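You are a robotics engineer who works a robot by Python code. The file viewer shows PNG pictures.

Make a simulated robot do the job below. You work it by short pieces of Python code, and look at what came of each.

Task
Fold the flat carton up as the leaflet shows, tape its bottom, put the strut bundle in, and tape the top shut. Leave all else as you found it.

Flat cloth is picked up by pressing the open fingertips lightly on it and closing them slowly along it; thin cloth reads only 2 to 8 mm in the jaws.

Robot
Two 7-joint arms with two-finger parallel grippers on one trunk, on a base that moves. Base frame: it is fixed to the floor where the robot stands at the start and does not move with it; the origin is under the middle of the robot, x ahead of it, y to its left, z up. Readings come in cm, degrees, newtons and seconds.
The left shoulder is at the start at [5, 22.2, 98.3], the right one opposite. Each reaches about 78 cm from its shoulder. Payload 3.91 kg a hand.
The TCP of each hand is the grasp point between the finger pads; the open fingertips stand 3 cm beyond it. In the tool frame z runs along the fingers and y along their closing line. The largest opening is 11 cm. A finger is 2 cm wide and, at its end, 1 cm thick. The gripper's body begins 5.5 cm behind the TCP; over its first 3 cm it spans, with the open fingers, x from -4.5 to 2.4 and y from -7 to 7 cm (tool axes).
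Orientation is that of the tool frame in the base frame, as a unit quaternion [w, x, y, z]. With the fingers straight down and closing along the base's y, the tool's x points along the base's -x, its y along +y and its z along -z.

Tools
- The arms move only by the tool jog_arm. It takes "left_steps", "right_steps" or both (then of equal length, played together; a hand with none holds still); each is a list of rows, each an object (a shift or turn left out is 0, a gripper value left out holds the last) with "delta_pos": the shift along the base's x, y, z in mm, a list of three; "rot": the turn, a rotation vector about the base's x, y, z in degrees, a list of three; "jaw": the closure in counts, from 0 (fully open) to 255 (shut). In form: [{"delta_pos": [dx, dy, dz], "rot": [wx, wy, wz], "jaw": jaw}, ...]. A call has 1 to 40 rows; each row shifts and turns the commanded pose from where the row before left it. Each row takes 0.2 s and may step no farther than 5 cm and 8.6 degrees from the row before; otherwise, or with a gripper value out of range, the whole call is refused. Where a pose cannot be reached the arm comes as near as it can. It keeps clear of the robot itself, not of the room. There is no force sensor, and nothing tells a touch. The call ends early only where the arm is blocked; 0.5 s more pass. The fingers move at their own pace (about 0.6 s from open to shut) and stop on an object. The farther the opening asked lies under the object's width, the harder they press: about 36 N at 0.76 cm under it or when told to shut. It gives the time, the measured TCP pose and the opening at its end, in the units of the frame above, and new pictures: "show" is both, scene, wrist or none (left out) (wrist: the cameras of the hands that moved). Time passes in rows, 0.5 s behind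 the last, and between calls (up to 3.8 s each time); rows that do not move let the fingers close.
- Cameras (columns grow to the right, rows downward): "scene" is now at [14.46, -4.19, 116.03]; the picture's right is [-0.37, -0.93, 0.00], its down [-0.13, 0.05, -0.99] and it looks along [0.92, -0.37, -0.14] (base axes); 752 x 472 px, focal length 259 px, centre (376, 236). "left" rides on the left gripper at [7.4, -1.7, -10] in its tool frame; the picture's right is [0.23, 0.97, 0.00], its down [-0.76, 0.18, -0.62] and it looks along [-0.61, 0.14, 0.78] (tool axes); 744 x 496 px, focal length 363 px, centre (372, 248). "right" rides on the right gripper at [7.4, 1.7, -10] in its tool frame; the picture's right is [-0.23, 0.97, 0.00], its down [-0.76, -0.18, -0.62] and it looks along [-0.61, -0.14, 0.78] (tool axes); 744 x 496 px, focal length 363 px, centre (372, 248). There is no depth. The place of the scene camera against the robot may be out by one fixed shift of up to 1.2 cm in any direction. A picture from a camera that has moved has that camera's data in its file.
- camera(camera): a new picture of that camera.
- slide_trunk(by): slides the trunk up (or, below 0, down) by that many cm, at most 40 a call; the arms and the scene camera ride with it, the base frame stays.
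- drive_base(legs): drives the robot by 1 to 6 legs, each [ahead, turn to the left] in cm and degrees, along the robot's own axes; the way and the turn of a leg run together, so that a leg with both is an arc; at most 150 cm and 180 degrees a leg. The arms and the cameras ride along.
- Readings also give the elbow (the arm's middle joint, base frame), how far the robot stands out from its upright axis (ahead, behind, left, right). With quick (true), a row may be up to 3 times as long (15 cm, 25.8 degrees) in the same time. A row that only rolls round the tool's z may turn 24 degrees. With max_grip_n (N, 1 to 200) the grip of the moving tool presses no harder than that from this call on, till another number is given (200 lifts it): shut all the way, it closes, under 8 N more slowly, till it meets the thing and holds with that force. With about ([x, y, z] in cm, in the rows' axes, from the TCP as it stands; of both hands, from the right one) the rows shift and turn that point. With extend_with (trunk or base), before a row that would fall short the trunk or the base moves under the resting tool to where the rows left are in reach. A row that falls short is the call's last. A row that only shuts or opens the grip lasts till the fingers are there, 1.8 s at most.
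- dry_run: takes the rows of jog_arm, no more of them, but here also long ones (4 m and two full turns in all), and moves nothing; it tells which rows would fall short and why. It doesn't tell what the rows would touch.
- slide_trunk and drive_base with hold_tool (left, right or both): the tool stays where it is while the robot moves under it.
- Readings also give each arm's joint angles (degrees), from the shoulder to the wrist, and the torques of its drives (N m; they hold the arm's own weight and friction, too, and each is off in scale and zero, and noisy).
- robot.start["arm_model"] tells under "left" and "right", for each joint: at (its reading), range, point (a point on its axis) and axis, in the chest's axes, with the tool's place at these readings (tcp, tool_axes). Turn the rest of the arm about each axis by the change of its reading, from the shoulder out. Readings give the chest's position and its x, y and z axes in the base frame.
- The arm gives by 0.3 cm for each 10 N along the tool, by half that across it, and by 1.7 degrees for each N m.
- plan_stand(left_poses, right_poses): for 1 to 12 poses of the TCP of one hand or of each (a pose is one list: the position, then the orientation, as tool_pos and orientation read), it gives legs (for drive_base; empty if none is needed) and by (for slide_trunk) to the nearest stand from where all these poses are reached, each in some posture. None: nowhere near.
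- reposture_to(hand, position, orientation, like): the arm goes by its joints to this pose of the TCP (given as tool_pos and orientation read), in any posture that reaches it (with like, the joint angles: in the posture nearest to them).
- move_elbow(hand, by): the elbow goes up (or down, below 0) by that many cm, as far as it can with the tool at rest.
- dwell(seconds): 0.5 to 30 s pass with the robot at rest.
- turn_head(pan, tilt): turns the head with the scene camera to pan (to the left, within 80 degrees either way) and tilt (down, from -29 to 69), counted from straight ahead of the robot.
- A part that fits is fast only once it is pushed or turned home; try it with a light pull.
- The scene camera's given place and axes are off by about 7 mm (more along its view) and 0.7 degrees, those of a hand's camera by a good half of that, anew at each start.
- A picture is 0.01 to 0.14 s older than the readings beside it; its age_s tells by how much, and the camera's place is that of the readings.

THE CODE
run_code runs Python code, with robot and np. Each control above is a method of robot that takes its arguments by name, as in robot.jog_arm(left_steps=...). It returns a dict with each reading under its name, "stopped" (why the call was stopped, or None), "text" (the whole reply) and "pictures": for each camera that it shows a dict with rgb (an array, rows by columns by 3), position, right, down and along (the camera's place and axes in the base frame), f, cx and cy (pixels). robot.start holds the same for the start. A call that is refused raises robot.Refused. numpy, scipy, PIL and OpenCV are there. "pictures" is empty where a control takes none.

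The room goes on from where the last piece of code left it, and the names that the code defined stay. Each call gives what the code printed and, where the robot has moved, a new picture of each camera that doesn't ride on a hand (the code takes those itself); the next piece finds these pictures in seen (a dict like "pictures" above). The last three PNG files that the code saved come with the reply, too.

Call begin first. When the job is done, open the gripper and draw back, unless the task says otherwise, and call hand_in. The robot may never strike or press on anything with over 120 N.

Request:
begin()

```text
The code runs in /workdir/runs/start0.
time_s: 0.0
left_tool_pos: [53.54, 2.77, 101.74]
left_orientation: [0.0, -0.002, 1.0, -0.001]
left_finger_gap: 11.03
left_joint angles: [108.8, -2.9, -71.9, 36.7, 88.0, -115.2, 42.3]
left_joint torques: [16.38, 2.72, 5.04, 1.47, -0.08, -0.1, -0.15]
left_elbow: [33.1, 18.85, 108.33]
right_tool_pos: [39.33, -36.73, 101.16]
right_orientation: [0.0, 0.0, 1.0, 0.001]
right_finger_gap: 10.99
right_joint angles: [-15.8, 128.2, 28.6, 93.2, 127.1, -95.1, 19.9]
right_joint torques: [6.15, 10.22, 5.45, -2.9, 0.02, -0.04, 0.03]
right_elbow: [11.97, -45.21, 116.52]
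trunk travel left (down, up): [-22.5, 25.7]
robot x, y, heading: [-0.16, 0.49, -0.0]
stands out: [58.3, 29.3, 29.3, 52.2]
chest position: [0.05, -0.02, 98.32]
chest axes: [[1.0, 0.0, 0.0], [0.0, 1.0, 0.0], [0.0, 0.0, 1.0]]
head pan, tilt: [-21.9, 8.3]
at 0 s; pictures: scene
```

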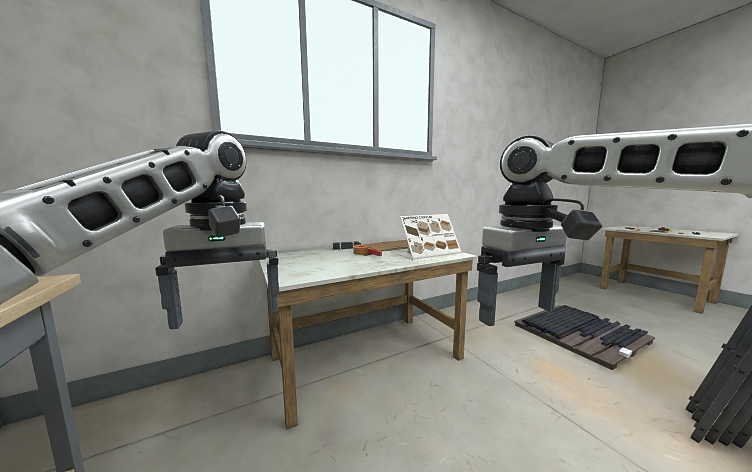

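```python
from PIL import Image
import json
print(robot.start.keys())
print(json.dumps(robot.start['arm_model'],default=str))
def save(p,name,scale=1,crop=None):
    im=Image.fromarray(p['rgb'])
    if crop: im=im.crop(crop)
    if scale!=1: im=im.resize((int(im.width*scale),int(im.height*scale)),Image.LANCZOS)
    im.save(name+'.png')
p=robot.start['pictures']['scene']
save(p,'a',4,(250,190,500,330))
r=robot.turn_head(pan=30,tilt=20); save(r['pictures']['scene'],'b')
r=robot.turn_head(pan=-70,tilt=20); save(r['pictures']['scene'],'c')
print(r['text'])
```

```text
dict_keys(['stopped', 'text', 'time_s', 'left_tool_pos', 'left_orientation', 'left_finger_gap', 'left_joint angles', 'left_joint torques', 'left_elbow', 'right_tool_pos', 'right_orientation', 'right_finger_gap', 'right_joint angles', 'right_joint torques', 'right_elbow', 'trunk travel left (down, up)', 'robot x, y, heading', 'stands out', 'chest position', 'chest axes', 'head pan, tilt', 'pictures', 'arm_model'])
{"left": {"at": [108.79, -2.88, -71.85, 36.73, 88.02, -115.17, 42.28], "range": [[-66.0, 170.0], [-23.0, 147.0], [-147.0, 147.0], [2.0, 144.0], [-164.0, 164.0], [-115.0, 115.0], [-172.0, 172.0]], "point": [[5.0, 15.78, 0.0], [5.0, 22.22, 0.0], [13.44, 21.77, 2.87], [32.85, 18.83, 10.13], [40.39, 14.69, 13.99], [53.53, 2.78, 22.31], [53.53, 2.78, 16.81]], "axis": [[0.0, -1.0, 0.0], [-0.3221, 0.0, 0.9467], [-0.9455, 0.0503, -0.3217], [0.2913, -0.3111, -0.9046], [-0.6708, 0.6078, -0.425], [-0.6716, -0.7409, 0.0004], [0.0005, 0.0001, 1.0]], "slides": [false, false, false, false, false, false, false], "tcp": [53.52, 2.78, 3.31], "tool_axes": [[-1.0, -0.0016, 0.0005], [-0.0016, 1.0, -0.0001], [-0.0005, -0.0001, -1.0]]}, "right": {"at": [-15.78, 128.22, 28.62, 93.23, 127.14, -95.14, 19.94], "range": [[-66.0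, 170.0], [-23.0, 147.0], [-147.0, 147.0], [2.0, 144.0], [-164.0, 164.0], [-115.0, 115.0], [-172.0, 172.0]], "point": [[5.0, -15.78, 0.0], [5.0, -22.22, 0.0], [6.5, -29.24, 5.31], [11.9, -45.01, 17.96], [20.97, -43.41, 19.99], [39.3, -36.75, 21.75], [39.31, -36.75, 16.25]], "axis": [[0.0, -1.0, 0.0], [-0.9623, 0.0, 0.272], [0.1683, -0.7857, 0.5953], [-0.2734, 0.543, 0.794], [0.9361, 0.3401, 0.0897], [0.3415, -0.9399, -0.0001], [0.0001, 0.0001, -1.0]], "slides": [false, false, false, false, false, false, false], "tcp": [39.31, -36.75, 2.75], "tool_axes": [[-1.0, -0.0004, -0.0001], [-0.0004, 1.0, 0.0001], [0.0001, 0.0001, -1.0]]}}
time_s: 3.8
left_tool_pos: [53.54, 2.77, 101.74]
left_orientation: [0.0, -0.002, 1.0, -0.001]
left_finger_gap: 11.03
left_joint angles: [108.8, -2.9, -71.9, 36.7, 88.0, -115.2, 42.3]
left_joint torques: [16.57, 2.73, 4.44, 1.3, -0.06, -0.05, -0.18]
left_elbow: [33.1, 18.85, 108.33]
right_tool_pos: [39.33, -36.73, 101.16]
right_orientation: [0.0, 0.0, 1.0, 0.001]
right_finger_gap: 10.99
right_joint angles: [-15.8, 128.2, 28.6, 93.2, 127.1, -95.1, 19.9]
right_joint torques: [6.26, 10.07, 5.42, -3.07, 0.05, -0.04, -0.01]
right_elbow: [11.97, -45.21, 116.52]
trunk travel left (down, up): [-22.5, 25.7]
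robot x, y, heading: [-0.16, 0.49, -0.0]
stands out: [58.3, 29.3, 29.3, 52.2]
chest position: [0.05, -0.02, 98.32]
chest axes: [[1.0, 0.0, 0.0], [0.0, 1.0, 0.0], [0.0, 0.0, 1.0]]
head pan, tilt: [-69.9, 20.0]
at 4 s; pictures: scene, a.png, b.png, c.png
```

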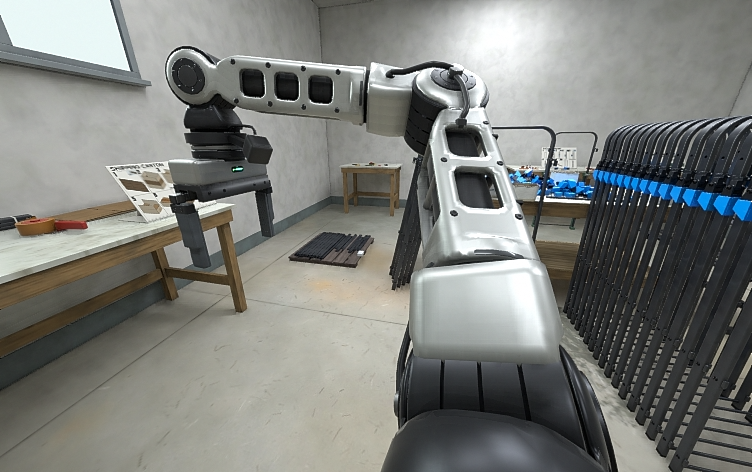

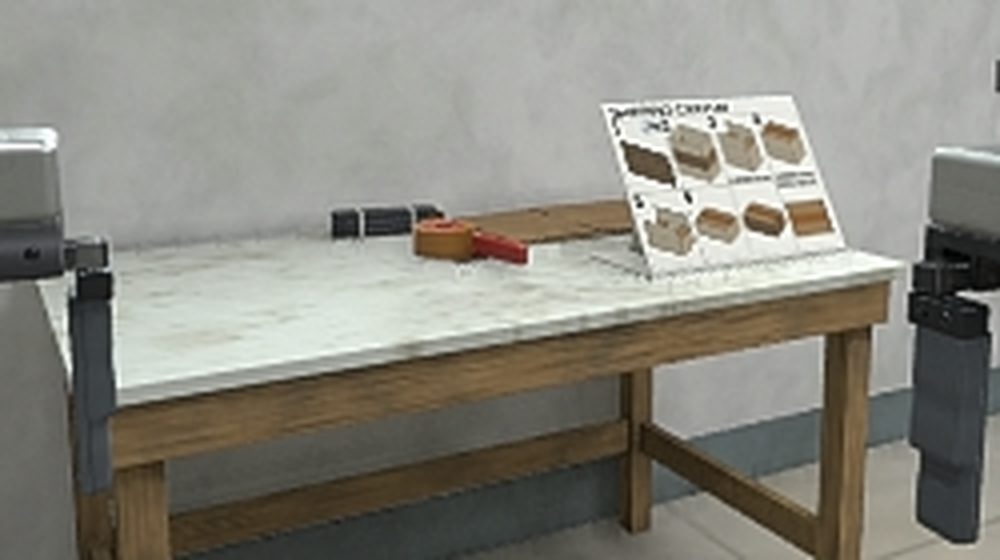

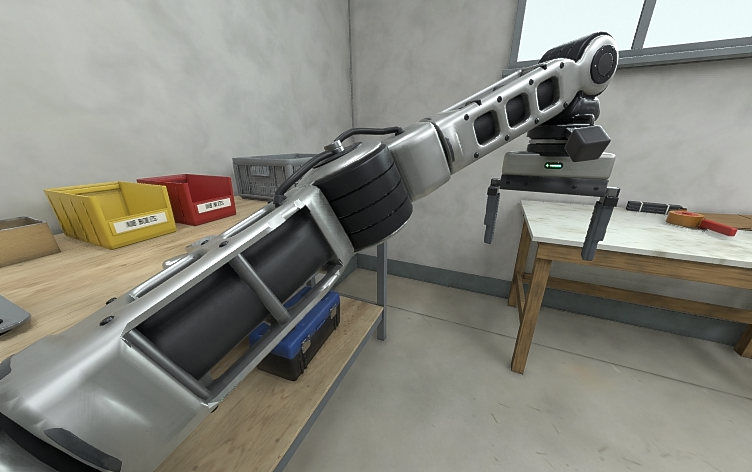

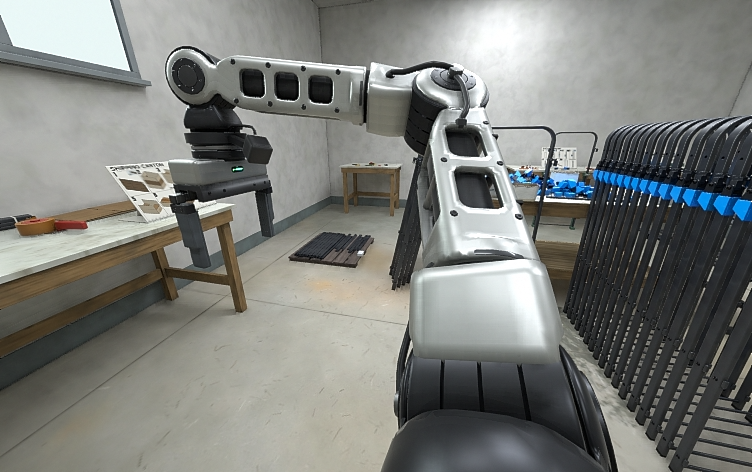

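```python
from scipy.spatial.transform import Rotation as Rot
np.set_printoptions(precision=2,suppress=True)
def ray(p,u,v):
    d=np.array(p['along'])+np.array(p['right'])*(u-p['cx'])/p['f']+np.array(p['down'])*(v-p['cy'])/p['f']
    return np.array(p['position'],float),d/np.linalg.norm(d)
def hit(p,u,v,z):
    o,d=ray(p,u,v); return o+d*(z-o[2])/d[2]
def proj(p,X):
    d=np.array(X,float)-np.array(p['position'])
    z=d@np.array(p['along'])
    return np.array([p['cx']+p['f']*(d@np.array(p['right']))/z,p['cy']+p['f']*(d@np.array(p['down']))/z])
def tri(*obs):
    A=np.zeros((3,3));b=np.zeros(3)
    for p,u,v in obs:
        o,d=ray(p,u,v);M=np.eye(3)-np.outer(d,d);A+=M;b+=M@o
    X=np.linalg.solve(A,b)
    return X,[np.round(proj(p,X)-[u,v],1) for p,u,v in obs]
p0=robot.start['pictures']['scene']
print({k:v for k,v in p0.items() if k!='rgb'})
for uv in [(291,428),(459,360),(409,323),(276,361)]: print(hit(p0,*uv,0))
for z in (72,75,78,80):
  print(z,[hit(p0,*uv,z) for uv in [(278,289),(475,256),(261,254)]])
```

```text
{'position': array([ 14.46,  -4.19, 116.03]), 'right': array([-0.37, -0.93,  0.  ]), 'down': array([-0.13,  0.05, -0.99]), 'along': array([ 0.92, -0.37, -0.14]), 'f': 259.1, 'cx': 376.0, 'cy': 236.0, 'age_s': 0.045}
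[138.81  -7.36   0.  ]
[ 152.36 -124.28    0.  ]
[ 215.35 -118.17    0.  ]
[200.46  -1.24   0.  ]
72 [array([145.32,  -4.99,  72.  ]), array([ 166.95, -147.36,   72.  ]), array([236.05,   5.56,  72.  ])]
75 [array([136.41,  -4.94,  75.  ]), array([ 156.56, -137.6 ,   75.  ]), array([220.96,   4.9 ,  75.  ])]
78 [array([127.49,  -4.88,  78.  ]), array([ 146.17, -127.85,   78.  ]), array([205.86,   4.23,  78.  ])]
80 [array([121.55,  -4.85,  80.  ]), array([ 139.25, -121.34,   80.  ]), array([195.79,   3.79,  80.  ])]
at 4 s; pictures: none, as the robot has not moved
```

```python
print(hit(p0,690,420,0),hit(p0,75,470,0))
robot.turn_head(pan=0,tilt=25)
r=robot.drive_base(legs=[[0,-42],[105,0],[0,48.7]])
print(r['text'])
```

```text
[  65.36 -203.4     0.  ] [151.85  80.56   0.  ]
time_s: 15.1
left_tool_pos: [129.51, -59.03, 101.67]
left_orientation: [0.0, -0.066, 0.998, 0.0]
left_finger_gap: 11.03
left_joint angles: [108.7, -2.9, -71.7, 36.6, 87.9, -115.2, 42.2]
left_joint torques: [16.85, 2.52, 4.47, 1.24, -0.14, -0.05, -0.14]
left_elbow: [107.11, -45.69, 108.3]
right_tool_pos: [120.46, -100.07, 101.0]
right_orientation: [0.0, -0.066, 0.998, 0.0]
right_finger_gap: 10.99
right_joint angles: [-15.8, 128.2, 28.6, 93.3, 127.2, -95.1, 20.0]
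right_joint torques: [6.63, 9.62, 5.22, -2.77, 0.02, -0.05, 0.03]
right_elbow: [94.46, -111.89, 116.46]
trunk travel left (down, up): [-22.5, 25.7]
robot x, y, heading: [76.53, -68.82, 7.4]
stands out: [58.4, 29.3, 29.3, 52.2]
chest position: [76.62, -68.75, 98.31]
chest axes: [[0.9914, 0.1306, 0.0001], [-0.1306, 0.9914, 0.0002], [0.0, -0.0003, 1.0]]
head pan, tilt: [-0.1, 25.0]
at 15 s; pictures: scene
```

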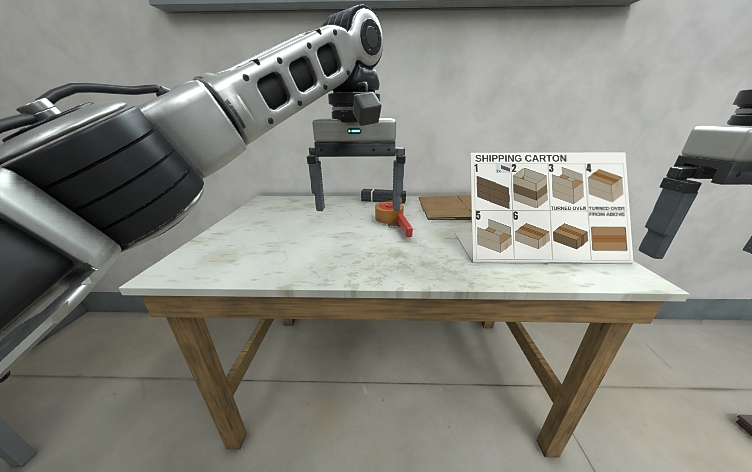

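```python
p1=seen['scene']
save(p1,'a',6,(460,145,645,272))
for uv0,uv1 in [((291,428),(233,449)),((459,360),(550,457)),((278,289),(120,288)),((475,256),(688,294)),((400,215),(470,153)),((447,213),(626,153))]:
    print(tri((p0,*uv0),(p1,*uv1)))
r=robot.camera(camera='right'); save(r['pictures']['right'],'b')
r=robot.camera(camera='left'); save(r['pictures']['left'],'c')
```

```text
(array([138.04,  -7.34,   0.72]), [array([-0.,  0.]), array([0., 0.])])
(array([ 149.66, -121.84,    2.3 ]), [array([-0.1, -0. ]), array([0.2, 0.2])])
(array([130.91,  -4.7 ,  77.5 ]), [array([-0.6, -1.4]), array([1. , 2.8])])
(array([ 144.06, -126.02,   78.64]), [array([ 0.2, -0.1]), array([-1. , -0.1])])
(array([166.34, -82.24, 104.35]), [array([0.2, 1.1]), array([-0.1, -2.9])])
(array([ 153.87, -110.41,  106.06]), [array([0.7, 0.6]), array([-2.3, -2.1])])
at 15 s; pictures: a.png, b.png, c.png
```

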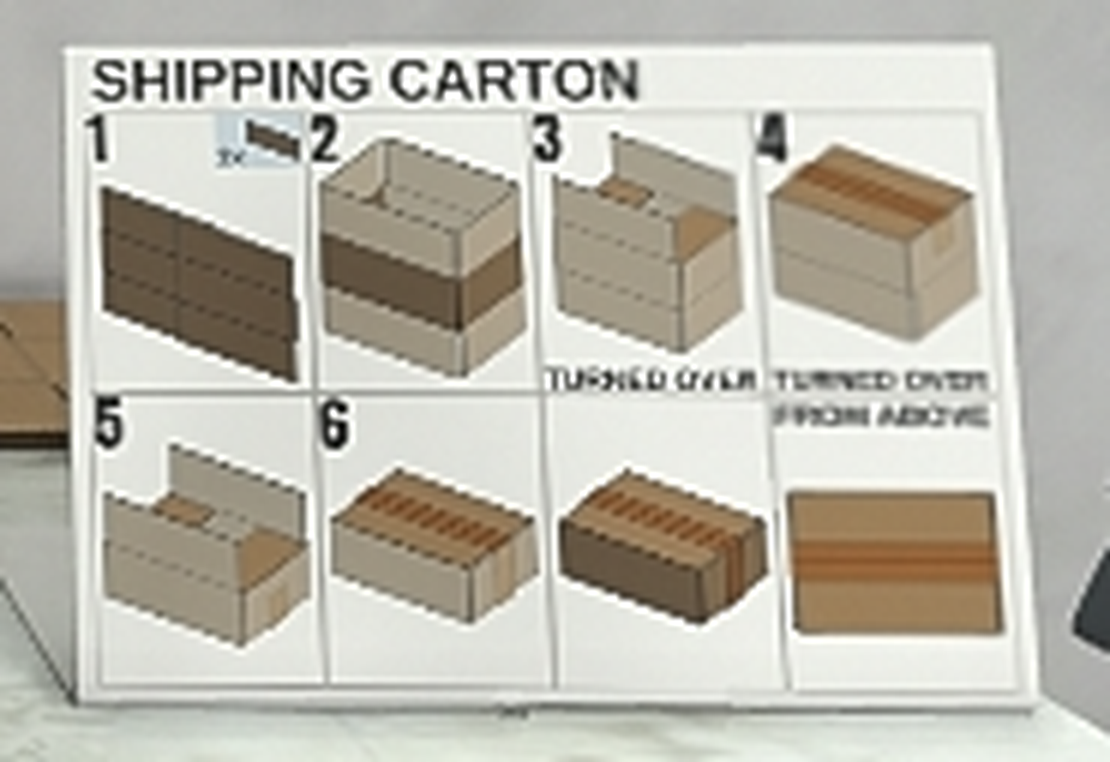

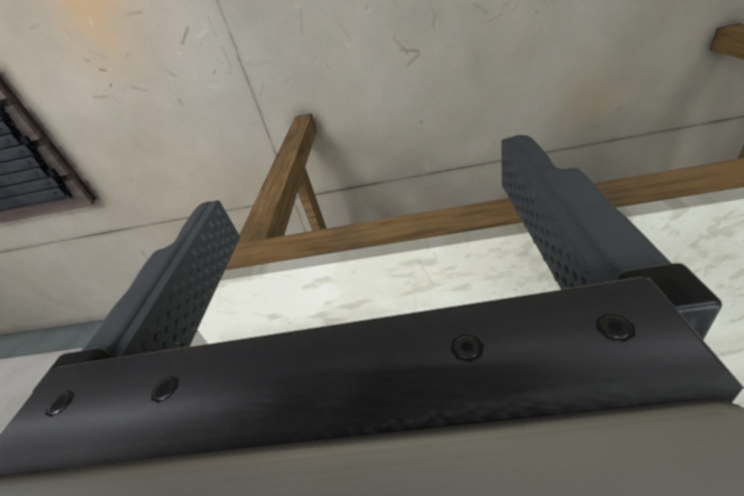

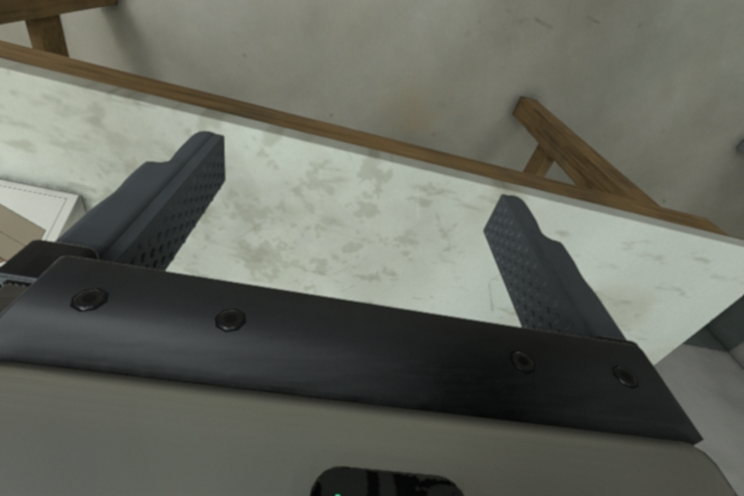

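```python
S={}
def upd(r):
    for k,v in r.items():
        if k not in('pictures','text'): S[k]=v
    return r
def q2R(q): return Rot.from_quat([q[1],q[2],q[3],q[0]])
def R2q(R):
    q=R.as_quat(); return [float(q[3]),float(q[0]),float(q[1]),float(q[2])]
def pose(h): return np.array(S[h+'_tool_pos'],float),q2R(S[h+'_orientation'])
def rows_between(p,R,p2,R2,step=4.0,ang=7.5,n=None):
    dp=np.array(p2,float)-p; rv=(R2*R.inv()).as_rotvec(degrees=True)
    if n is None: n=max(1,int(np.ceil(max(np.linalg.norm(dp)/step,np.linalg.norm(rv)/ang))))
    return [{'delta_pos':[float(x) for x in dp*10/n],'rot':[float(x) for x in rv/n]} for _ in range(n)]
def status(h=None):
    for hh in ([h] if h else ['left','right']):
        p,R=pose(hh); M=R.as_matrix()
        print(hh,'p',p,'z',M[:,2],'y',M[:,1],'gap',S[hh+'_finger_gap'],'q',S[hh+'_joint angles'],'elb',S[hh+'_elbow'])
r=upd(robot.slide_trunk(by=20))
p,R=pose('left')
r=upd(robot.jog_arm(left_steps=rows_between(p,R,p+[-18,32,0],R)))
print(r['stopped']);status()
r=upd(robot.drive_base(legs=[[20,0]]))
r=upd(robot.turn_head(pan=0,tilt=38))
print(r['text'])
```

```text
None
left p [111.66 -26.92 121.68] z [ 0.  0. -1.] y [-0.13  0.99  0.  ] gap 11.03 q [135.6, 62.9, -107.4, 90.3, 110.9, -113.2, 28.6] elb [86.6, -19.04, 128.82]
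right p [120.47 -99.97 120.94] z [ 0.  0. -1.] y [-0.13  0.99  0.  ] gap 10.99 q [-15.7, 128.3, 28.6, 93.2, 127.2, -95.2, 20.0] elb [94.28, -111.71, 136.09]
time_s: 23.8
left_tool_pos: [131.49, -24.22, 121.6]
left_orientation: [0.0, -0.067, 0.998, 0.001]
left_finger_gap: 11.03
left_joint angles: [135.5, 62.8, -107.4, 90.3, 110.9, -113.2, 28.7]
left_joint torques: [9.87, -4.12, 6.3, -0.68, -0.05, -0.08, -0.12]
left_elbow: [106.1, -16.63, 128.84]
right_tool_pos: [140.4, -97.43, 121.0]
right_orientation: [0.0, -0.067, 0.998, 0.0]
right_finger_gap: 10.99
right_joint angles: [-15.7, 128.3, 28.6, 93.2, 127.2, -95.2, 20.0]
right_joint torques: [6.24, 10.22, 5.36, -3.06, 0.02, -0.06, 0.02]
right_elbow: [114.24, -109.08, 136.45]
trunk travel left (down, up): [-42.4, 5.8]
robot x, y, heading: [96.9, -66.05, 7.7]
stands out: [44.7, 29.3, 54.2, 52.1]
chest position: [96.61, -66.02, 118.15]
chest axes: [[0.9914, 0.131, 0.0], [-0.131, 0.9914, 0.0], [0.0, 0.0, 1.0]]
head pan, tilt: [-0.1, 38.0]
at 24 s; pictures: scene
```

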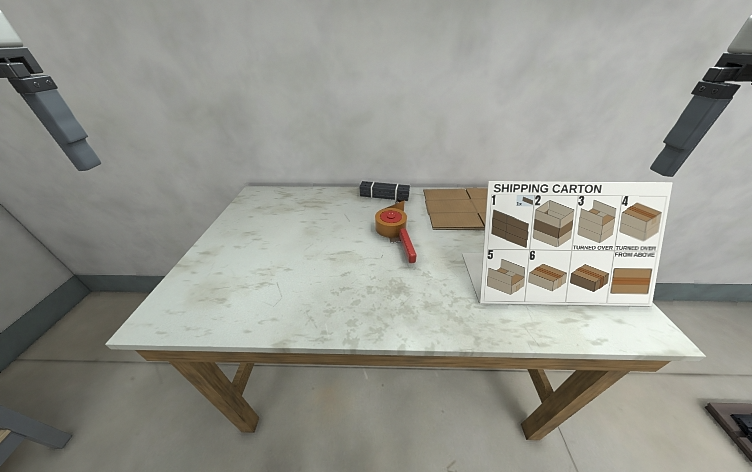

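```python
p2=seen['scene']
save(p2,'a',6,(345,170,505,275))
for uv0,uv1 in [((106,344),(120,288)),((705,355),(688,294)),((247,186),(254,195)),((488,181),(470,153)),((672,182),(626,153)),((480,303),(473,262)),((652,306),(633,262)),((433,229),(427,219)),((412,260),(409,235))]:
    print(tri((p2,*uv0),(p1,*uv1)))
```

```text
(array([133.14,  -1.29,  76.3 ]), [array([-0.,  0.]), array([0., 0.])])
(array([ 147.32, -129.88,   76.51]), [array([ 0.1, -0. ]), array([-0.2, -0. ])])
(array([205.84,   6.7 ,  77.41]), [array([-2.9, -0.2]), array([2.6, 0.4])])
(array([168.83, -82.88, 103.31]), [array([ 0.1, -0. ]), array([-0.1,  0. ])])
(array([ 173.99, -125.12,  103.27]), [array([ 1. , -0.2]), array([-0.8,  0.3])])
(array([154.59, -84.82,  77.06]), [array([ 0.1, -0. ]), array([-0.1,  0. ])])
(array([ 158.31, -125.79,   78.  ]), [array([ 0.1, -0. ]), array([-0.1, -0. ])])
(array([183.86, -74.18,  77.62]), [array([-0.5,  0. ]), array([ 0.4, -0.1])])
(array([166.48, -67.52,  78.57]), [array([ 0.1, -0. ]), array([-0.1,  0. ])])
at 24 s; pictures: a.png
```

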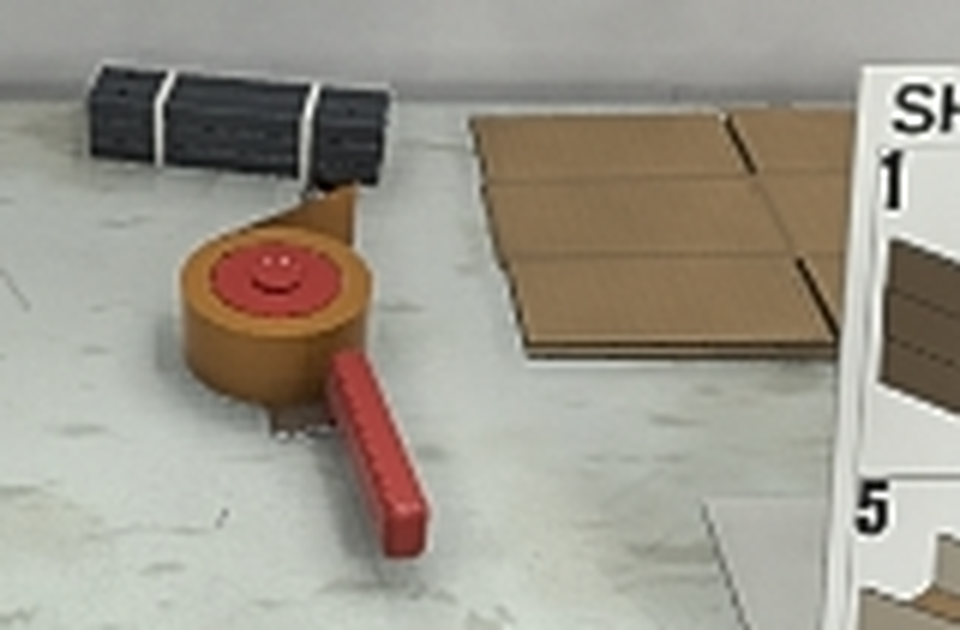

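```python
TH=np.radians(6.3); O=np.array([133.14,-1.29,0]); RT=Rot.from_euler('z',TH)
def T2B(x): return O+RT.apply(np.array(x,float))
def B2T(x): return RT.inv().apply(np.array(x,float)-O)
ZT=76.4
def hitT(p,u,v,z=None): return B2T(hit(p,u,v,ZT if z is None else z))
def base():
    x,y,h=S['robot x, y, heading']; print('base T',B2T([x,y,0])[:2],'head',round(h-6.3,1),'chest z',S['chest position'][2])
for uv in [(247,187),(433,229),(424,190),(484,226),(361,196),(408,200),(391,232),(412,263),(480,303),(652,306),(462,253)]: print(uv,hitT(p2,*uv))
r=upd(robot.drive_base(legs=[[10,-1.3]]));base()
r=upd(robot.turn_head(pan=0,tilt=69)); save(r['pictures']['scene'],'a')
r=upd(robot.turn_head(pan=0,tilt=40))
```

```text
(247, 187) [73.99 -0.64 76.4 ]
(433, 229) [ 44.09 -78.6   76.4 ]
(424, 190) [ 72.75 -79.06  76.4 ]
(484, 226) [ 46.25 -96.97  76.4 ]
(361, 196) [ 66.91 -51.91  76.4 ]
(408, 200) [ 63.97 -71.41  76.4 ]
(391, 232) [ 42.06 -63.87  76.4 ]
(412, 263) [ 26.88 -69.73  76.4 ]
(480, 303) [ 12.67 -85.67  76.4 ]
(652, 306) [  12.6  -128.52   76.4 ]
(462, 253) [ 31.66 -85.69  76.4 ]
base T [-33.03 -60.  ] head 0.1 chest z 118.19
at 28 s; pictures: scene, a.png
```

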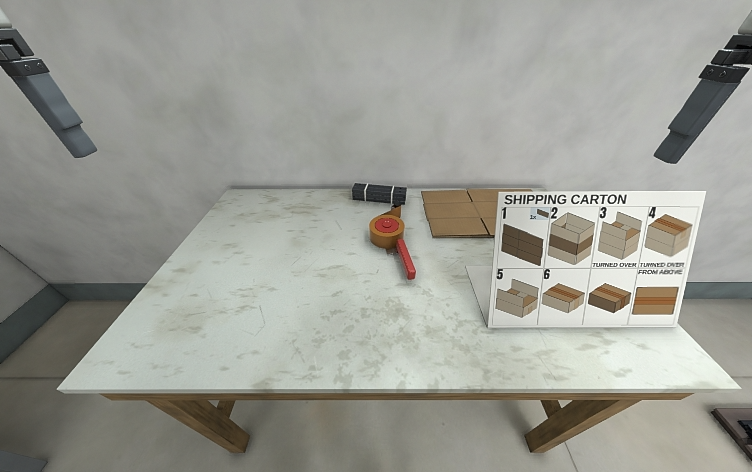

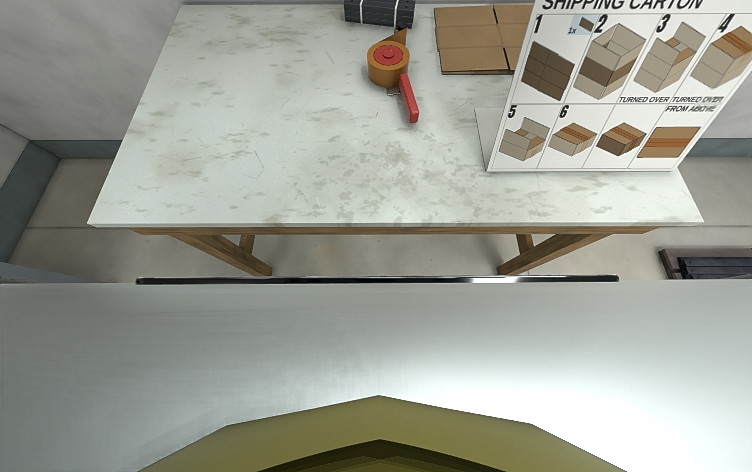

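```python
def RfromZY(z,y):
    z=np.array(z,float);z/=np.linalg.norm(z);y=np.array(y,float);y=y-z*(y@z);y/=np.linalg.norm(y)
    return Rot.from_matrix(np.c_[np.cross(y,z),y,z])
def RfromZX(z,x):
    z=np.array(z,float);z/=np.linalg.norm(z);x=np.array(x,float);x=x-z*(x@z);x/=np.linalg.norm(x)
    return Rot.from_matrix(np.c_[x,np.cross(z,x),z])
DOWN=RfromZY([0,0,-1],[0,1,0])
def Rz(a): return Rot.from_euler('z',a,degrees=True)
def Ry(a): return Rot.from_euler('y',a,degrees=True)
def Rx(a): return Rot.from_euler('x',a,degrees=True)
def poseT(h):
    p,R=pose(h); return B2T(p),RT.inv()*R
def status(h=None):
    for hh in ([h] if h else ['left','right']):
        p,R=poseT(hh); M=R.as_matrix()
        print(hh,'p',p,'z',M[:,2],'y',M[:,1],'gap',S[hh+'_finger_gap'],'q',S[hh+'_joint angles'],'elb',B2T(S[hh+'_elbow']))
def mkrows(h,wps,step=4.0,ang=7.5):
    p,R=pose(h); rows=[]
    for w in wps:
        p2=T2B(w[0]) if w[0] is not None else p; R2=RT*w[1] if len(w)>1 and w[1] is not None else R
        rows+=rows_between(p,R,p2,R2,step,ang); p,R=p2,R2
    return rows
def run(h,rows,**kw):
    for i in range(0,len(rows),40):
        r=upd(robot.jog_arm(**{h+'_steps':rows[i:i+40]},**kw))
        if r['stopped']: print('STOPPED',r['stopped']);break
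    return r
def go(h,p=None,R=None,step=4.0,ang=7.5,v=True,**kw):
    r=run(h,mkrows(h,[(p,R)],step,ang),**kw)
    if v: status(h)
    return r
def dry(h,wps):
    r=robot.dry_run(**{h+'_steps':mkrows(h,wps,step=10,ang=15)}); print(r['text']); return r
def cam(h,name=None,scale=1,crop=None,rot=False):
    p=robot.camera(camera=h)['pictures'][h]
    if name: save(p,name,scale,crop)
    return p
status()
p,R=poseT('left')
dry('left',[(p+[-10,10,-5],Rz(-120)*DOWN)])
```

```text
left p [  6.89 -23.39 121.74] z [ 0.  0. -1.] y [-0.  1.  0.] gap 11.03 q [135.5, 62.8, -107.4, 90.3, 110.9, -113.2, 28.7] elb [-17.03 -12.39 128.6 ]
right p [  6.05 -96.99 121.04] z [ 0.  0. -1.] y [-0.  1.  0.] gap 10.99 q [-15.7, 128.3, 28.6, 93.2, 127.2, -95.2, 20.0] elb [ -21.14 -105.39  136.13]
left hand would fall short: row 7, 8, 9 (row 7: joint 1, 6 at its end (1 is at the shoulder); short by 0.6 cm and 3.0 degrees; another posture of the arm reaches the last pose; with extend_with the robot looks for a place from which the rows are in reach)
at 28 s; pictures: scene
```

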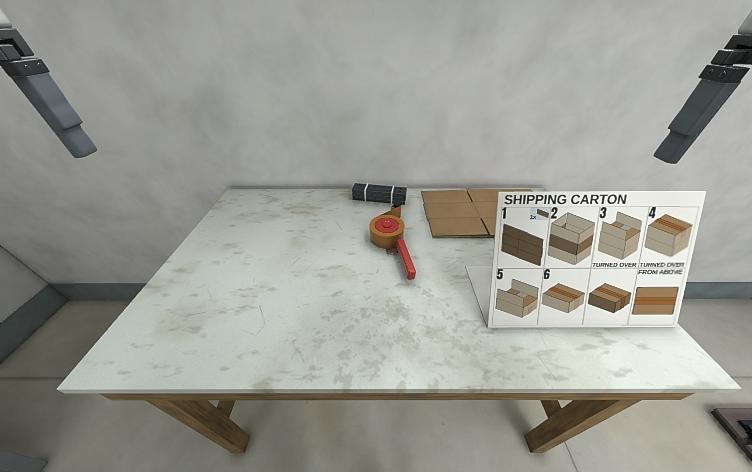

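```python
AM=robot.start['arm_model']
def rodr(a,t):
    K=np.array([[0,-a[2],a[1]],[a[2],0,-a[0]],[-a[1],a[0],0]]); return np.eye(3)+np.sin(t)*K+(1-np.cos(t))*K@K
for h in AM:
    m=AM[h]; m['_ax']=[np.array(a)/np.linalg.norm(a) for a in m['axis']]; m['_pt']=np.array(m['point']); m['_rg']=np.array(m['range'])
def fk(h,q):
    m=AM[h]; R=np.eye(3); t=np.zeros(3); pts=[];axs=[]
    for i in range(7):
        a=m['_ax'][i]; c=m['_pt'][i]
        pts.append(R@c+t); axs.append(R@a)
        Ri=rodr(a,np.radians(q[i]-m['at'][i])); t=R@(c-Ri@c)+t; R=R@Ri
    return R@np.array(m['tcp'])+t, R@np.array(m['tool_axes']).T, np.array(pts), np.array(axs)
def chestT(): return B2T(S['chest position']), RT.inv().as_matrix()@np.array(S['chest axes']).T
def ik(h,p,R,q0,ch=None,it=150,center=0.0):
    c,Rc=ch if ch is not None else chestT()
    pt=Rc.T@(np.array(p,float)-c); Rt=Rc.T@R.as_matrix(); q=np.array(q0,float); rg=AM[h]['_rg']
    for k in range(it):
        x,M,pts,axs=fk(h,q)
        e=np.r_[pt-x,20*Rot.from_matrix(Rt@M.T).as_rotvec()]
        if np.linalg.norm(e)<0.03 and (center==0 or k>25): break
        J=np.r_[np.cross(axs,x-pts).T,20*axs.T]
        free=np.ones(7,bool)
        for _ in range(3):
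            Jf=J*free; Ji=Jf.T@np.linalg.inv(Jf@Jf.T+0.5*np.eye(6))
            dq=Ji@e
            if center and k<25:
                u=(q-rg.mean(1))/((rg[:,1]-rg[:,0])/2); g=-center*u**5*free
                dq+=g-Ji@Jf@g
            dq=np.degrees(dq); s=np.abs(dq).max()
            if s>15: dq*=15/s
            bad=((q+dq>rg[:,1])&(q>=rg[:,1]-1e-6))|((q+dq<rg[:,0])&(q<=rg[:,0]+1e-6))
            if not bad.any(): break
            free&=~bad
        q=np.clip(q+dq,rg[:,0],rg[:,1])
    x,M,pts,axs=fk(h,q)
    err=np.linalg.norm(np.r_[pt-x,20*Rot.from_matrix(Rt@M.T).as_rotvec()])
    return q,err,(Rc@pts.T).T+c
def margin(h,q):
    rg=AM[h]['_rg']; return np.minimum(q-rg[:,0],rg[:,1]-q)
def iks(h,p,R,ch=None,n=12,seed=0):
    rng=np.random.default_rng(seed); rg=AM[h]['_rg']; out=[]
    for i in range(n):
        q0=S[h+'_joint angles'] if i==0 else rng.uniform(rg[:,0]*.7,rg[:,1]*.7)
        q,e,pts=ik(h,p,R,q0,ch,it=80,center=0.5)
        if e<0.3: out.append((round(margin(h,q).min(),1),np.round(q),np.round(pts[3])))
    return out
for h in('left','right'):
    x,M,pts,_=fk(h,S[h+'_joint angles']); c,Rc=chestT(); print(Rc@x+c,poseT(h)[0],Rc@pts[3]+c,B2T(S[h+'_elbow']))
    print(np.linalg.norm(pts[3]-pts[1]),np.linalg.norm(pts[5]-pts[3]),np.linalg.norm(x-pts[5]))
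p,R=poseT('left')
dry('left',[(p+[0,8,-15],Rz(-110)*DOWN)])
```

```text
[  6.84 -23.4  121.69] [  6.89 -23.39 121.74] [-17.03 -12.45 128.68] [-17.03 -12.39 128.6 ]
29.828431501170925 28.872288304075955 19.000002711606268
[  6.04 -97.03 121.01] [  6.05 -96.99 121.04] [ -21.38 -105.25  136.19] [ -21.14 -105.39  136.13]
29.825420506139388 28.86783179930061 19.00000263083505
every row is in reach
at 28 s; pictures: scene
```

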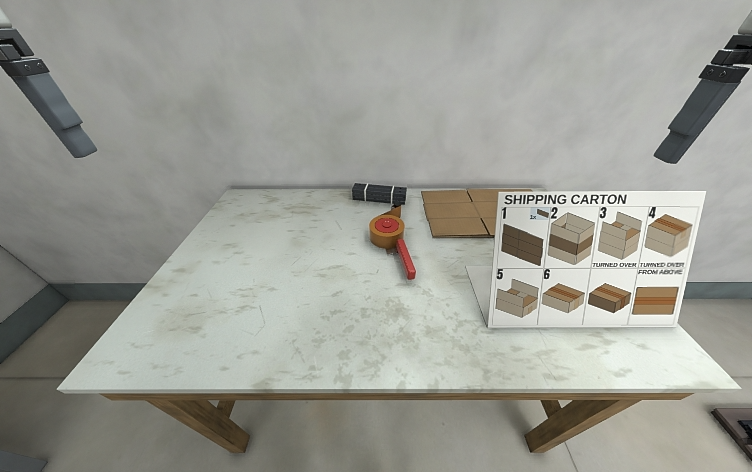

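```python
p,R=poseT('left')
R1=Rz(-110)*Ry(-20)*DOWN
dry('left',[(p+[0,12,-15],R1)])
go('left',p+[0,12,-15],R1)
def camr(h,name,scale=1):
    p=robot.camera(camera=h)['pictures'][h]
    im=Image.fromarray(p['rgb']); im.save(name+'.png'); return p
pc=cam('left','a')
```

```text
every row is in reach
left p [  6.91 -11.42 106.61] z [-0.12 -0.33 -0.94] y [ 0.94 -0.35  0.  ] gap 11.03 q [110.8, 75.5, -105.2, 70.7, 112.1, -104.5, -112.0] elb [-19.15  -9.45 121.13]
at 31 s; pictures: scene, a.png
```

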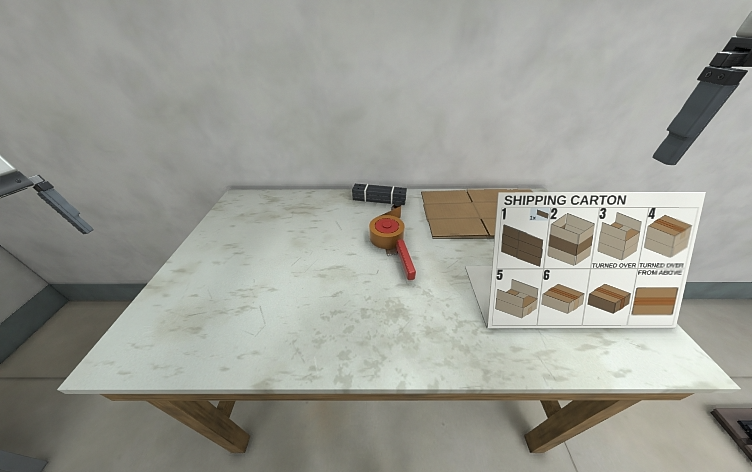

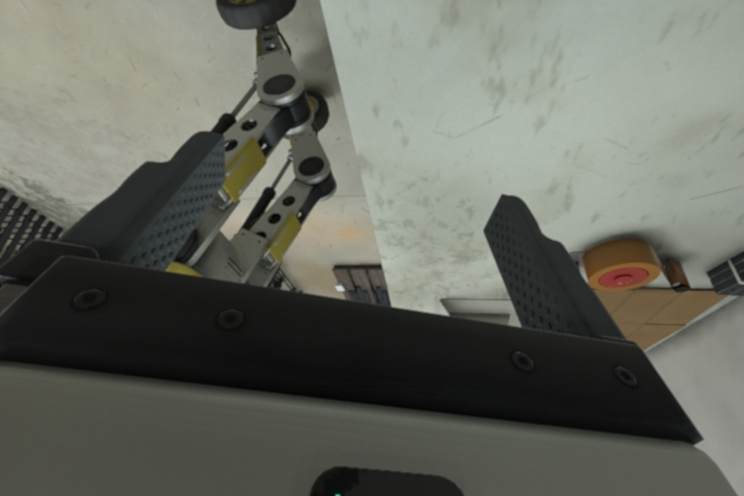

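```python
p,R=poseT('left')
R1=Rz(-125)*Ry(-50)*DOWN
dry('left',[(p+[-8,4,-8],R1)])
go('left',p+[-8,4,-8],R1)
pd=cam('left','a')
Image.fromarray(pd['rgb']).rotate(180).save('a.png')
print(S['stands out'])
```

```text
every row is in reach
left p [-1.18 -7.33 98.81] z [-0.44 -0.62 -0.65] y [ 0.82 -0.57 -0.  ] gap 11.03 q [105.7, 67.1, -141.7, 44.4, 142.2, -115.3, -155.2] elb [-15.52 -11.09 119.99]
[46.0, 29.3, 70.4, 52.1]
at 33 s; pictures: scene, a.png
```

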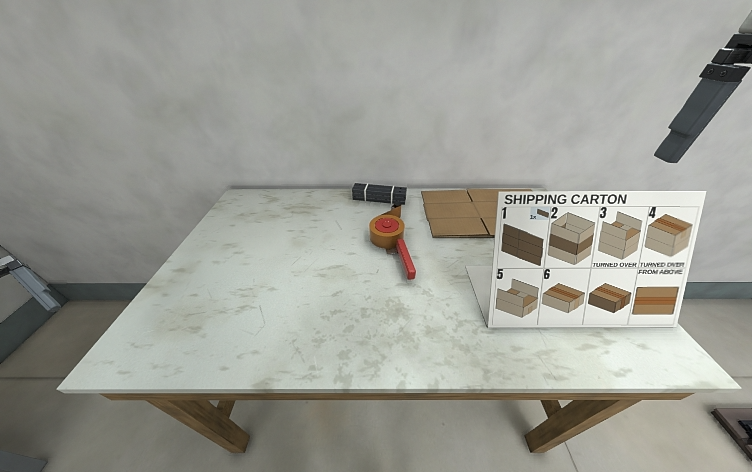

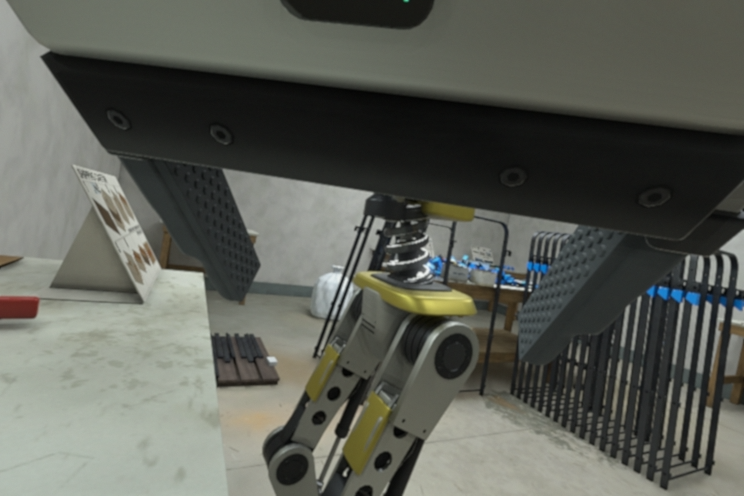

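```python
def rayT(p,u,v):
    o,d=ray(p,u,v); return B2T(o),RT.inv().apply(d)
def hitP(p,u,v,ax,val):
    o,d=rayT(p,u,v); return o+d*(val-o[ax])/d[ax]
def triT(*obs):
    X,e=tri(*obs); return B2T(X),e
def projT(p,X): return proj(p,T2B(X))
for nm,uv,Y in [('pelvis far',(355,277),-70),('pelvis near',(410,310),-48),('hip',(453,355),-43),('knee',(292,467),-43),('chest',(366,205),-65)]:
    print(nm,hitP(pd,744-uv[0],496-uv[1],1,Y))
print(triT((pd,744-292,496-467),(pc,279,85)))
p,R=poseT('left')
go('left',[10,-25,108],DOWN)
```

```text
pelvis far [-29.86 -70.    88.99]
pelvis near [-31.05 -48.    87.57]
hip [-37.9  -43.    81.54]
knee [-12.79 -43.    65.23]
chest [-27.18 -65.   104.93]
(array([ -5.42, -21.57,  81.28]), [array([-6.5,  3.1]), array([ 5.1, -1.4])])
left p [ 10.04 -25.18 108.02] z [ 0. -0. -1.] y [-0.  1. -0.] gap 11.03 q [126.2, 63.7, -120.3, 98.6, 105.2, -90.6, 30.8] elb [-15.53 -12.06 125.73]
at 37 s; pictures: scene
```

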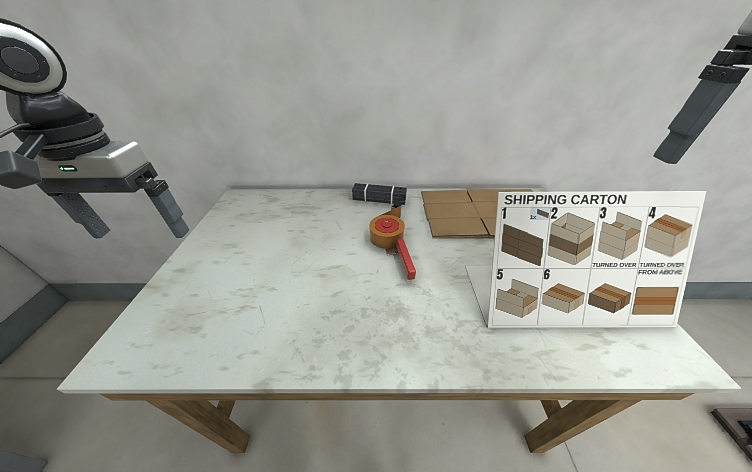

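```python
for w in (8,10,12,14,16,18,20):
    print(w,hitP(pc,279,85,1,-60+w),hitP(pc,311,168,1,-60-w+6),hitP(pd,744-292,496-467,1,-60+w),hitP(pd,744-453,496-355,1,-60+w))
print(robot.plan_stand(right_poses=[list(T2B([55,-85,80]))+R2q(RT*Ry(-30)*DOWN)])['text'])
print(robot.plan_stand(left_poses=[list(T2B([45,-45,80]))+R2q(RT*DOWN)])['text'])
```

```text
8 [-27.81 -52.    33.87] [-19.21 -62.    52.72] [-16.09 -52.    58.58] [-46.02 -52.    78.02]
10 [-26.37 -50.    37.  ] [-20.13 -64.    50.72] [-15.36 -50.    60.06] [-44.22 -50.    78.8 ]
12 [-24.93 -48.    40.12] [-21.05 -66.    48.73] [-14.62 -48.    61.54] [-42.41 -48.    79.58]
14 [-23.49 -46.    43.25] [-21.97 -68.    46.73] [-13.89 -46.    63.01] [-40.6  -46.    80.37]
16 [-22.05 -44.    46.38] [-22.89 -70.    44.74] [-13.16 -44.    64.49] [-38.8  -44.    81.15]
18 [-20.62 -42.    49.5 ] [-23.81 -72.    42.74] [-12.42 -42.    65.97] [-36.99 -42.    81.93]
20 [-19.18 -40.    52.63] [-24.73 -74.    40.74] [-11.69 -40.    67.45] [-35.19 -40.    82.72]
legs: [[0.0, -26.6], [16.77, 0.0], [0.0, 56.6]]
by: -30.0
legs: [[15.0, 0.0], [0.0, -30.0]]
by: -30.0
at 37 s; pictures: scene
```

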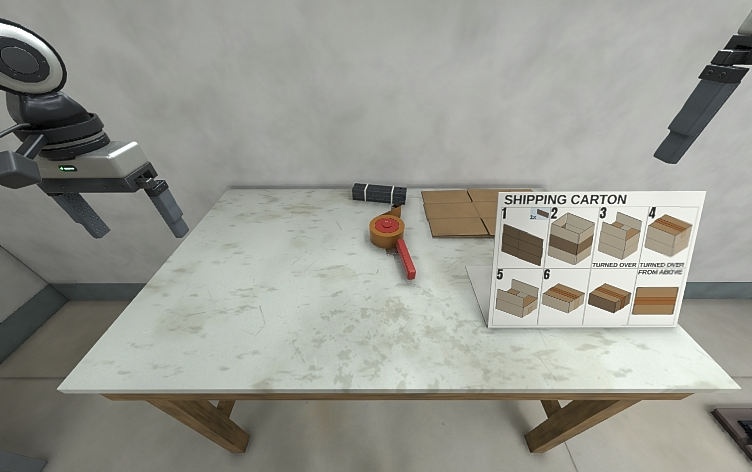

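```python
def flip(p):
    q=dict(p); q['rgb']=np.ascontiguousarray(p['rgb'][::-1,::-1]); q['right']=-np.array(p['right']); q['down']=-np.array(p['down']); return q
def cam(h,name=None,scale=1,crop=None,fl=True):
    p=robot.camera(camera=h)['pictures'][h]
    if h!='scene' and fl: p=flip(p)
    if name: save(p,name,scale,crop)
    return p
r=upd(robot.drive_base(legs=[[11,0]]));print(r['stopped']);base()
R1=Rz(-15)*Ry(-12)*DOWN
dry('left',[([32,-58,98],R1)])
go('left',[32,-58,98],R1)
g1=cam('left','a',1.5)
```

```text
None
base T [-22.67 -60.15] head -0.1 chest z 118.27
every row is in reach
left p [ 32.23 -57.92  97.98] z [ 0.21 -0.05 -0.98] y [0.26 0.97 0.  ] gap 11.03 q [102.7, 10.5, -113.9, 73.5, 99.6, -65.0, 45.9] elb [ 12.04 -34.6  123.92]
at 41 s; pictures: scene, a.png
```

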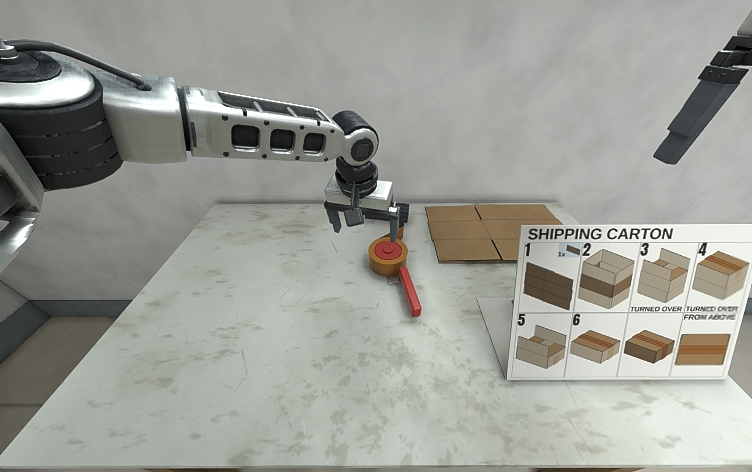

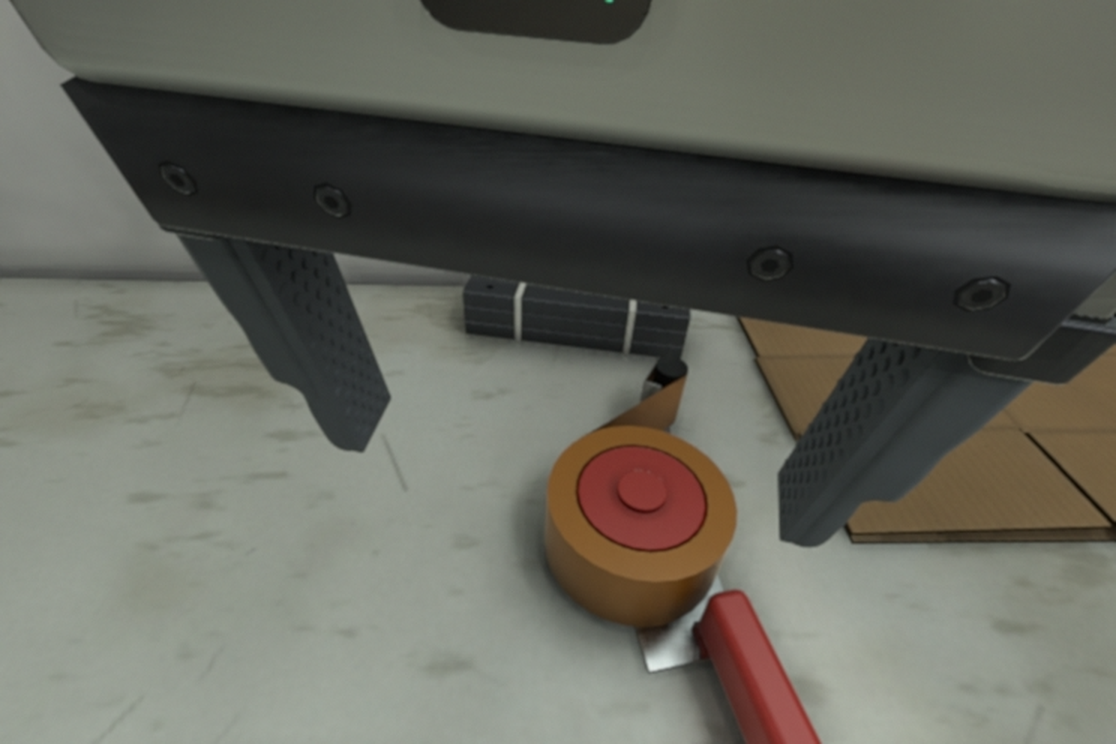

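```python
r=upd(robot.slide_trunk(by=-12,hold_tool='both'));print(r['stopped']);base();status()
R1=Rz(-15)*Ry(-5)*DOWN
dry('left',[([42,-62,94],R1)])
```

```text
None
base T [-22.62 -60.15] head -0.1 chest z 106.18
left p [ 32.18 -57.92  97.95] z [ 0.21 -0.05 -0.98] y [0.26 0.97 0.  ] gap 11.03 q [113.4, 10.7, -107.5, 69.6, 107.9, -77.5, 40.8] elb [ 10.06 -34.69 117.31]
right p [ 16.86 -96.95 121.03] z [ 0.  0. -1.] y [0. 1. 0.] gap 10.99 q [-16.2, 140.1, 34.2, 69.8, 134.4, -111.2, 11.3] elb [  -8.95 -100.87  128.41]
left hand would fall short: row 2 (row 2: the arm is stretched; short by 3.6 cm and 2.0 degrees; no clear posture reaches the last pose from here; it does with the base 10.0 cm ahead and 0.0 to the left; it does with the tool turned by [-5.0, -30.0, 0.0] degrees about the base axes; with extend_with the robot looks for a place from which the rows are in reach)
at 43 s; pictures: scene
```

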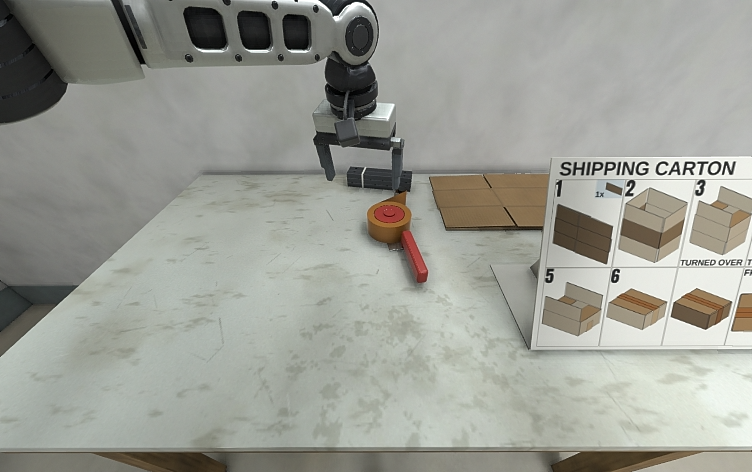

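```python
R1=Rz(-15)*Ry(-20)*DOWN
go('left',[42,-62,92],R1)
g2=cam('left','a',1.5)
r=upd(robot.turn_head(pan=-42,tilt=35)); pl=r['pictures']['scene']; save(pl,'b',3,(230,130,580,380))
```

```text
left p [ 41.7  -61.7   92.14] z [ 0.32 -0.09 -0.94] y [ 0.26  0.97 -0.01] gap 11.03 q [98.8, -7.5, -106.3, 31.7, 101.9, -70.5, 24.2] elb [ 11.96 -44.09 110.02]
at 46 s; pictures: scene, a.png, b.png
```

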